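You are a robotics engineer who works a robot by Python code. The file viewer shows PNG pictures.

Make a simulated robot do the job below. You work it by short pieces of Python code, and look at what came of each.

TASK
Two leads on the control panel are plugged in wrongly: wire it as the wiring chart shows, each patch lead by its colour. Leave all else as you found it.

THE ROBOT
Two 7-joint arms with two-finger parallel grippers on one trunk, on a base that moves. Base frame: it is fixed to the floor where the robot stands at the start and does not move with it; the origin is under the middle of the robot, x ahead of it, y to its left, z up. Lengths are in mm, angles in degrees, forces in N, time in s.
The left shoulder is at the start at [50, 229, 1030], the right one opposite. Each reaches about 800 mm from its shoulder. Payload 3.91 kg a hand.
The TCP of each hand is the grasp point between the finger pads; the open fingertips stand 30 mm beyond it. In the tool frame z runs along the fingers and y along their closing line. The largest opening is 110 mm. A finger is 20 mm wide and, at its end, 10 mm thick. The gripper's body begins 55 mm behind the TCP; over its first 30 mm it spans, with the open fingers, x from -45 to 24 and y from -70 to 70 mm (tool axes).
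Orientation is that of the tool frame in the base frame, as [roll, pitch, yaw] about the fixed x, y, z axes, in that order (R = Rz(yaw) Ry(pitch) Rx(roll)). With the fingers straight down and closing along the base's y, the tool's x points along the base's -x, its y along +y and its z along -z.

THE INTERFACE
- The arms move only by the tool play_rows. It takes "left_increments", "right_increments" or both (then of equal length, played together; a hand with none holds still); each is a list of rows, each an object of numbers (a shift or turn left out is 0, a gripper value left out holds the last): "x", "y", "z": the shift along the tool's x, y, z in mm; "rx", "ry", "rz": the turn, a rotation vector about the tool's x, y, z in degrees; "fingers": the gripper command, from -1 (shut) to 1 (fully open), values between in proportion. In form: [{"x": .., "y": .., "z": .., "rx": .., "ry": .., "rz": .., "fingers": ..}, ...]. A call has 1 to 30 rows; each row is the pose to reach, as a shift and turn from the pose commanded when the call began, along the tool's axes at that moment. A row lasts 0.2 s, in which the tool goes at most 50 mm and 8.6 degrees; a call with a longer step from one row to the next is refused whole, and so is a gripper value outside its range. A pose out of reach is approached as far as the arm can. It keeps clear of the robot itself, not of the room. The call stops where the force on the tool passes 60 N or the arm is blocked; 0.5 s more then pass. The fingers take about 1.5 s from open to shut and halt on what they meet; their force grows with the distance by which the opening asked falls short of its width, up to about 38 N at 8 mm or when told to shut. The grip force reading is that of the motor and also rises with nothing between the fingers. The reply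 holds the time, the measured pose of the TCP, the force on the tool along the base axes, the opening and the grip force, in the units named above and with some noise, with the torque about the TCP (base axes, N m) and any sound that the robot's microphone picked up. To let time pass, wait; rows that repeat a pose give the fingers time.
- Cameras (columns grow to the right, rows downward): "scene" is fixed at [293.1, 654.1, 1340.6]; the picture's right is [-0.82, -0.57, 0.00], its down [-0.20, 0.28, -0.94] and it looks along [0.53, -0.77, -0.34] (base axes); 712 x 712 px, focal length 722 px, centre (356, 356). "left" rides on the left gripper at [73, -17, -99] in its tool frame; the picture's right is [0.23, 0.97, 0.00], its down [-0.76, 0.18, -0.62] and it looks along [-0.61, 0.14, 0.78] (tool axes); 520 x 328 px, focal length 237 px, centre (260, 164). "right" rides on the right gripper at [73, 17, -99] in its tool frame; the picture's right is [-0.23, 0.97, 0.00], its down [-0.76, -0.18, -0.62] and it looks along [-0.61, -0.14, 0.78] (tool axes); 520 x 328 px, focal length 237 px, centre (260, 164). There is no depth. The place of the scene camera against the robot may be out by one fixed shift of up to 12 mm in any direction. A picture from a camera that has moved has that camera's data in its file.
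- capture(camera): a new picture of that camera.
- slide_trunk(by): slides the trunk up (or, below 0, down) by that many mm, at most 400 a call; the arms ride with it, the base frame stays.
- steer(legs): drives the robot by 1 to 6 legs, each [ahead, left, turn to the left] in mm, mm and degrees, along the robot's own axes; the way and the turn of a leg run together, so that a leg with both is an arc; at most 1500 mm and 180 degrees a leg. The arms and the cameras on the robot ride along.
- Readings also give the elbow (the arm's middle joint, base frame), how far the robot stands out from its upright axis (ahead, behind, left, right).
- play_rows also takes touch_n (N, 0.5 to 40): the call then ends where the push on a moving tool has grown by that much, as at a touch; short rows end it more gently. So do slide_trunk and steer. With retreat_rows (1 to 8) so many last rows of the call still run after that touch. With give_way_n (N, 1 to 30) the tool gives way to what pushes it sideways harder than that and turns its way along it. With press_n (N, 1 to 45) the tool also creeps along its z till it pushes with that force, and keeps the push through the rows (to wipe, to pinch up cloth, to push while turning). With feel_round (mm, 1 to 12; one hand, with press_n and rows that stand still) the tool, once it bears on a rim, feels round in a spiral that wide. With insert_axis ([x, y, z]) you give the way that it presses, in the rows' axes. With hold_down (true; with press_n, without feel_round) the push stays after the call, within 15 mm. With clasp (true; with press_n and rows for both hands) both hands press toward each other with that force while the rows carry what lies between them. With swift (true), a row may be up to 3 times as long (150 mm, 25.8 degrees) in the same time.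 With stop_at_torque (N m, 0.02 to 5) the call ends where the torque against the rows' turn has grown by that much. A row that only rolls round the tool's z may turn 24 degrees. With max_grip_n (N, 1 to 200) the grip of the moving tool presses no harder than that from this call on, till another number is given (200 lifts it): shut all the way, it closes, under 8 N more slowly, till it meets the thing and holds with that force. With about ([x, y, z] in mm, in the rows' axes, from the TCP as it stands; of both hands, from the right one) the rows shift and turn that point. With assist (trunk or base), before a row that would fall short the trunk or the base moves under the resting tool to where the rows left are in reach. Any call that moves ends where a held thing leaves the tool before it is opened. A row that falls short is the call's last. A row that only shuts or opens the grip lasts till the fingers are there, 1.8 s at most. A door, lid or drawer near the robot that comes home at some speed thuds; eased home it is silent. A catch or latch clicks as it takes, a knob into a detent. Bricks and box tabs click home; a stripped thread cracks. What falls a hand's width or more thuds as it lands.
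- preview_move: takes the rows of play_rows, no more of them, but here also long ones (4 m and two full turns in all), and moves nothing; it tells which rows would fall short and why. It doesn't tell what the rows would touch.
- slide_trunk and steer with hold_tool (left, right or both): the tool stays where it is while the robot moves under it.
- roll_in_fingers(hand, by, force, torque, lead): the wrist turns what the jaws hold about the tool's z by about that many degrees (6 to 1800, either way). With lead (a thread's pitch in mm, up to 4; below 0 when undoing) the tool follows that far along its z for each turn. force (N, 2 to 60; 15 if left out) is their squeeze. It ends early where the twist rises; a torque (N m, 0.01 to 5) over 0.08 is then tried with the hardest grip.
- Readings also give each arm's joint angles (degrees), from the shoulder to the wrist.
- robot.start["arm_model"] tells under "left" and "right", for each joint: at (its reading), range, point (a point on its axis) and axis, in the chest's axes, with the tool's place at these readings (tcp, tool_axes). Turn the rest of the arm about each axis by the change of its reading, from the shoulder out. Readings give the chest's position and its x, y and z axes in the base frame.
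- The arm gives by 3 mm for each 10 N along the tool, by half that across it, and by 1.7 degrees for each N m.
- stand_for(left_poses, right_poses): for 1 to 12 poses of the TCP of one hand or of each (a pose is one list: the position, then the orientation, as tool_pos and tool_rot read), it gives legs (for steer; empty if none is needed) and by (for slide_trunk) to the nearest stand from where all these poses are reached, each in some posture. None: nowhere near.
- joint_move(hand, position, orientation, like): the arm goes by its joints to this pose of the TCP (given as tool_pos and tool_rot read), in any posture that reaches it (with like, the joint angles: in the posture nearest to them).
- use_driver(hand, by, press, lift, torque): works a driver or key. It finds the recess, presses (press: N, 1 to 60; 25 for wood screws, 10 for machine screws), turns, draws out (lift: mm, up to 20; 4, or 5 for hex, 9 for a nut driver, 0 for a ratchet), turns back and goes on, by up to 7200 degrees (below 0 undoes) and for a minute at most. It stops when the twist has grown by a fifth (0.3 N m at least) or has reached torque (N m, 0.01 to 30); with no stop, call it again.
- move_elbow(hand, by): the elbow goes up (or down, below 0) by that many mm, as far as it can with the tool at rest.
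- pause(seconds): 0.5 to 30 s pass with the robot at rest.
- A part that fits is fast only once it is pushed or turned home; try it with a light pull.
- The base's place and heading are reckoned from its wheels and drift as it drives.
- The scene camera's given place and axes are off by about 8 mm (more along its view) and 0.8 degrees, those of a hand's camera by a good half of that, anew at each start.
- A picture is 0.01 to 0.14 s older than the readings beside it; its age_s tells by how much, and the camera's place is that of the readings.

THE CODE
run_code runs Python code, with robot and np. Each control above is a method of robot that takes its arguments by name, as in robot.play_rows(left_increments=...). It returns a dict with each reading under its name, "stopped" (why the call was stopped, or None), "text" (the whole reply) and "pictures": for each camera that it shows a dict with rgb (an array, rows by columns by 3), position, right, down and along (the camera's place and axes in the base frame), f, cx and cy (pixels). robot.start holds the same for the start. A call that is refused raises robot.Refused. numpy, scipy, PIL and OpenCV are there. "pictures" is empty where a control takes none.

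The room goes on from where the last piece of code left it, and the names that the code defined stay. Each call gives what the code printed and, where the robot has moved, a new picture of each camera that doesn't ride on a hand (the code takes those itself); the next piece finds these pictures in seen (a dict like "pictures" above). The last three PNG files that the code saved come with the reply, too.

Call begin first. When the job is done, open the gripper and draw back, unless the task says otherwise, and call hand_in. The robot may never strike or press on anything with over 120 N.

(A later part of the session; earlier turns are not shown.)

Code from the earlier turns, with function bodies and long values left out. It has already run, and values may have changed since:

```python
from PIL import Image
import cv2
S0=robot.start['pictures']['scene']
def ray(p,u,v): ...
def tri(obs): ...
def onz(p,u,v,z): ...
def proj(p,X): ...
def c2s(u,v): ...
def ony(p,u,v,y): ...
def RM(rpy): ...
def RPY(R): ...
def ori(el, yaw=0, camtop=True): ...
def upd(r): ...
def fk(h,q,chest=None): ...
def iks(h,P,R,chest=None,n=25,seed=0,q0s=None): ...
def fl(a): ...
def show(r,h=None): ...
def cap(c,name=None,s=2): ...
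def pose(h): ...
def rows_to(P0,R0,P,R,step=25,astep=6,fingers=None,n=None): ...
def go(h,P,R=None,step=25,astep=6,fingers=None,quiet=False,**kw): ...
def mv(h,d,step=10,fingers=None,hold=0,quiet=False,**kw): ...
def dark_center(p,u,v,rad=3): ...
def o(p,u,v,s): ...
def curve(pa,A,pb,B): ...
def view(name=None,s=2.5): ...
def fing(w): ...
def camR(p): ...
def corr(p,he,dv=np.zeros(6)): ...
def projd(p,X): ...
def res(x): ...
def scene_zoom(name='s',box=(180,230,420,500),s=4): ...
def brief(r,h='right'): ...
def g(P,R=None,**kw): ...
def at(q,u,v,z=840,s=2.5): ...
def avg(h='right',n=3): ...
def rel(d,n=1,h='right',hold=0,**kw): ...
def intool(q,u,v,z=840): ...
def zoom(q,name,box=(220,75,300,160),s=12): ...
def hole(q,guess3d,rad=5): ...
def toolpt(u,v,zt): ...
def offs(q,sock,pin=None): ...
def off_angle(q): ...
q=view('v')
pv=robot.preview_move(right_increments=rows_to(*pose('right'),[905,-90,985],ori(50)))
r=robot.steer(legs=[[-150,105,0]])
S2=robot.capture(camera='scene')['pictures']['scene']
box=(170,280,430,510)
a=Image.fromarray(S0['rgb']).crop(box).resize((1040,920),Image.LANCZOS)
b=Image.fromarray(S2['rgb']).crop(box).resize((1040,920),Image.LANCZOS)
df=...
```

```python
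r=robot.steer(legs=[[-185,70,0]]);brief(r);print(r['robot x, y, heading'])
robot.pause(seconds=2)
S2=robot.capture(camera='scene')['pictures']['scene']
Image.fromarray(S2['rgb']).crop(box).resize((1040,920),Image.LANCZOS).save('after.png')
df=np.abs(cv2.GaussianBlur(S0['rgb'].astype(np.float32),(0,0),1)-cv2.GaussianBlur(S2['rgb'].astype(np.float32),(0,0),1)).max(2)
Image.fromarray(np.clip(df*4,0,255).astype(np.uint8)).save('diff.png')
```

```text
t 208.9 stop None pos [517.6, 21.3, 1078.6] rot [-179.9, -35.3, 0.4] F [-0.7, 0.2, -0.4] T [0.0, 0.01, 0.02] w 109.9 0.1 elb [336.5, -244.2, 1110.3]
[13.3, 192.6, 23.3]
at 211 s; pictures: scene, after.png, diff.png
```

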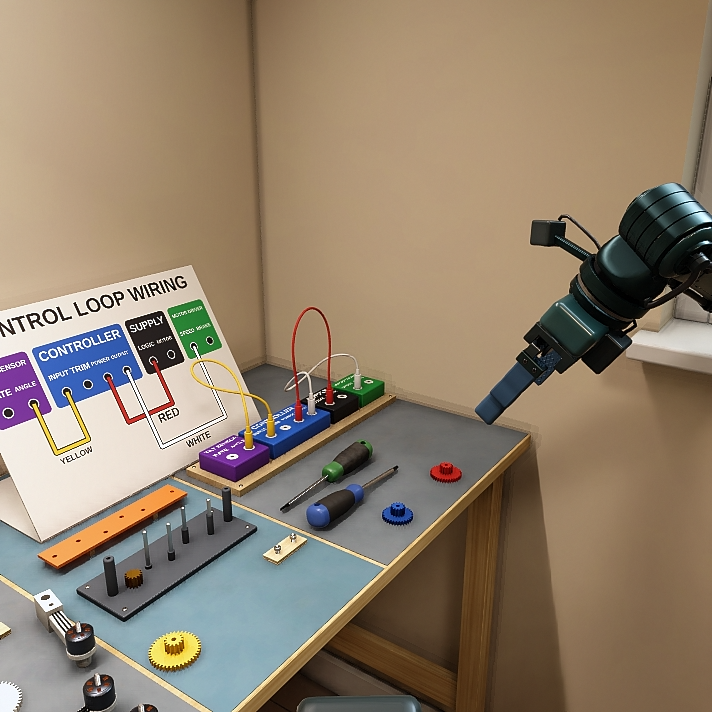

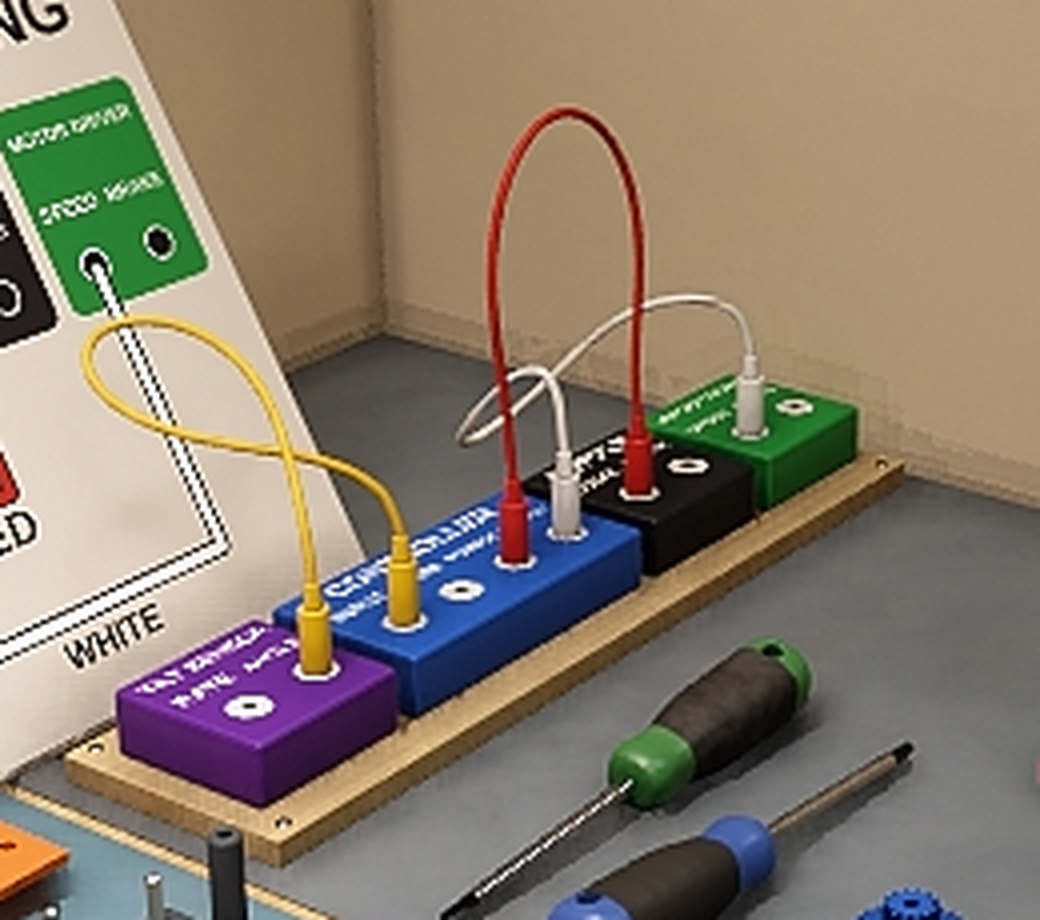

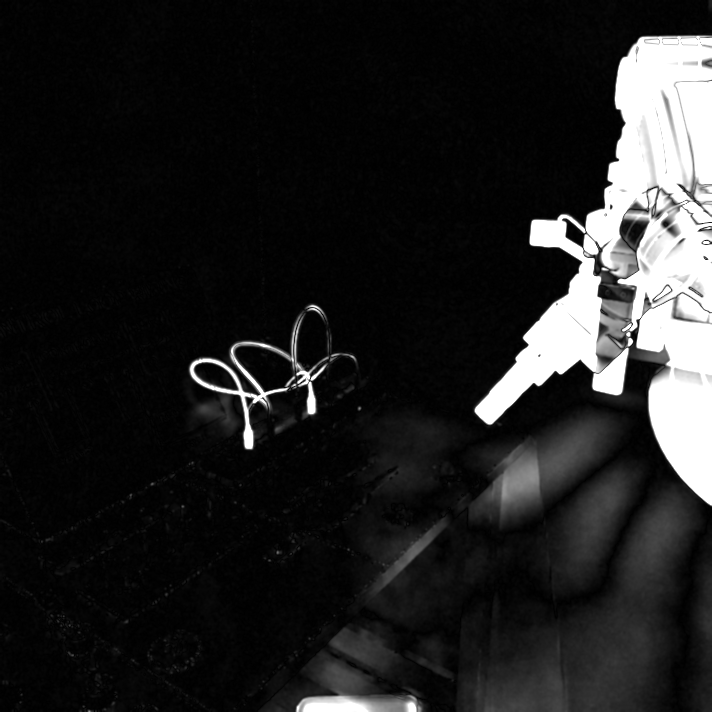

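Request:
hand_in()

```text
Handed in.
```

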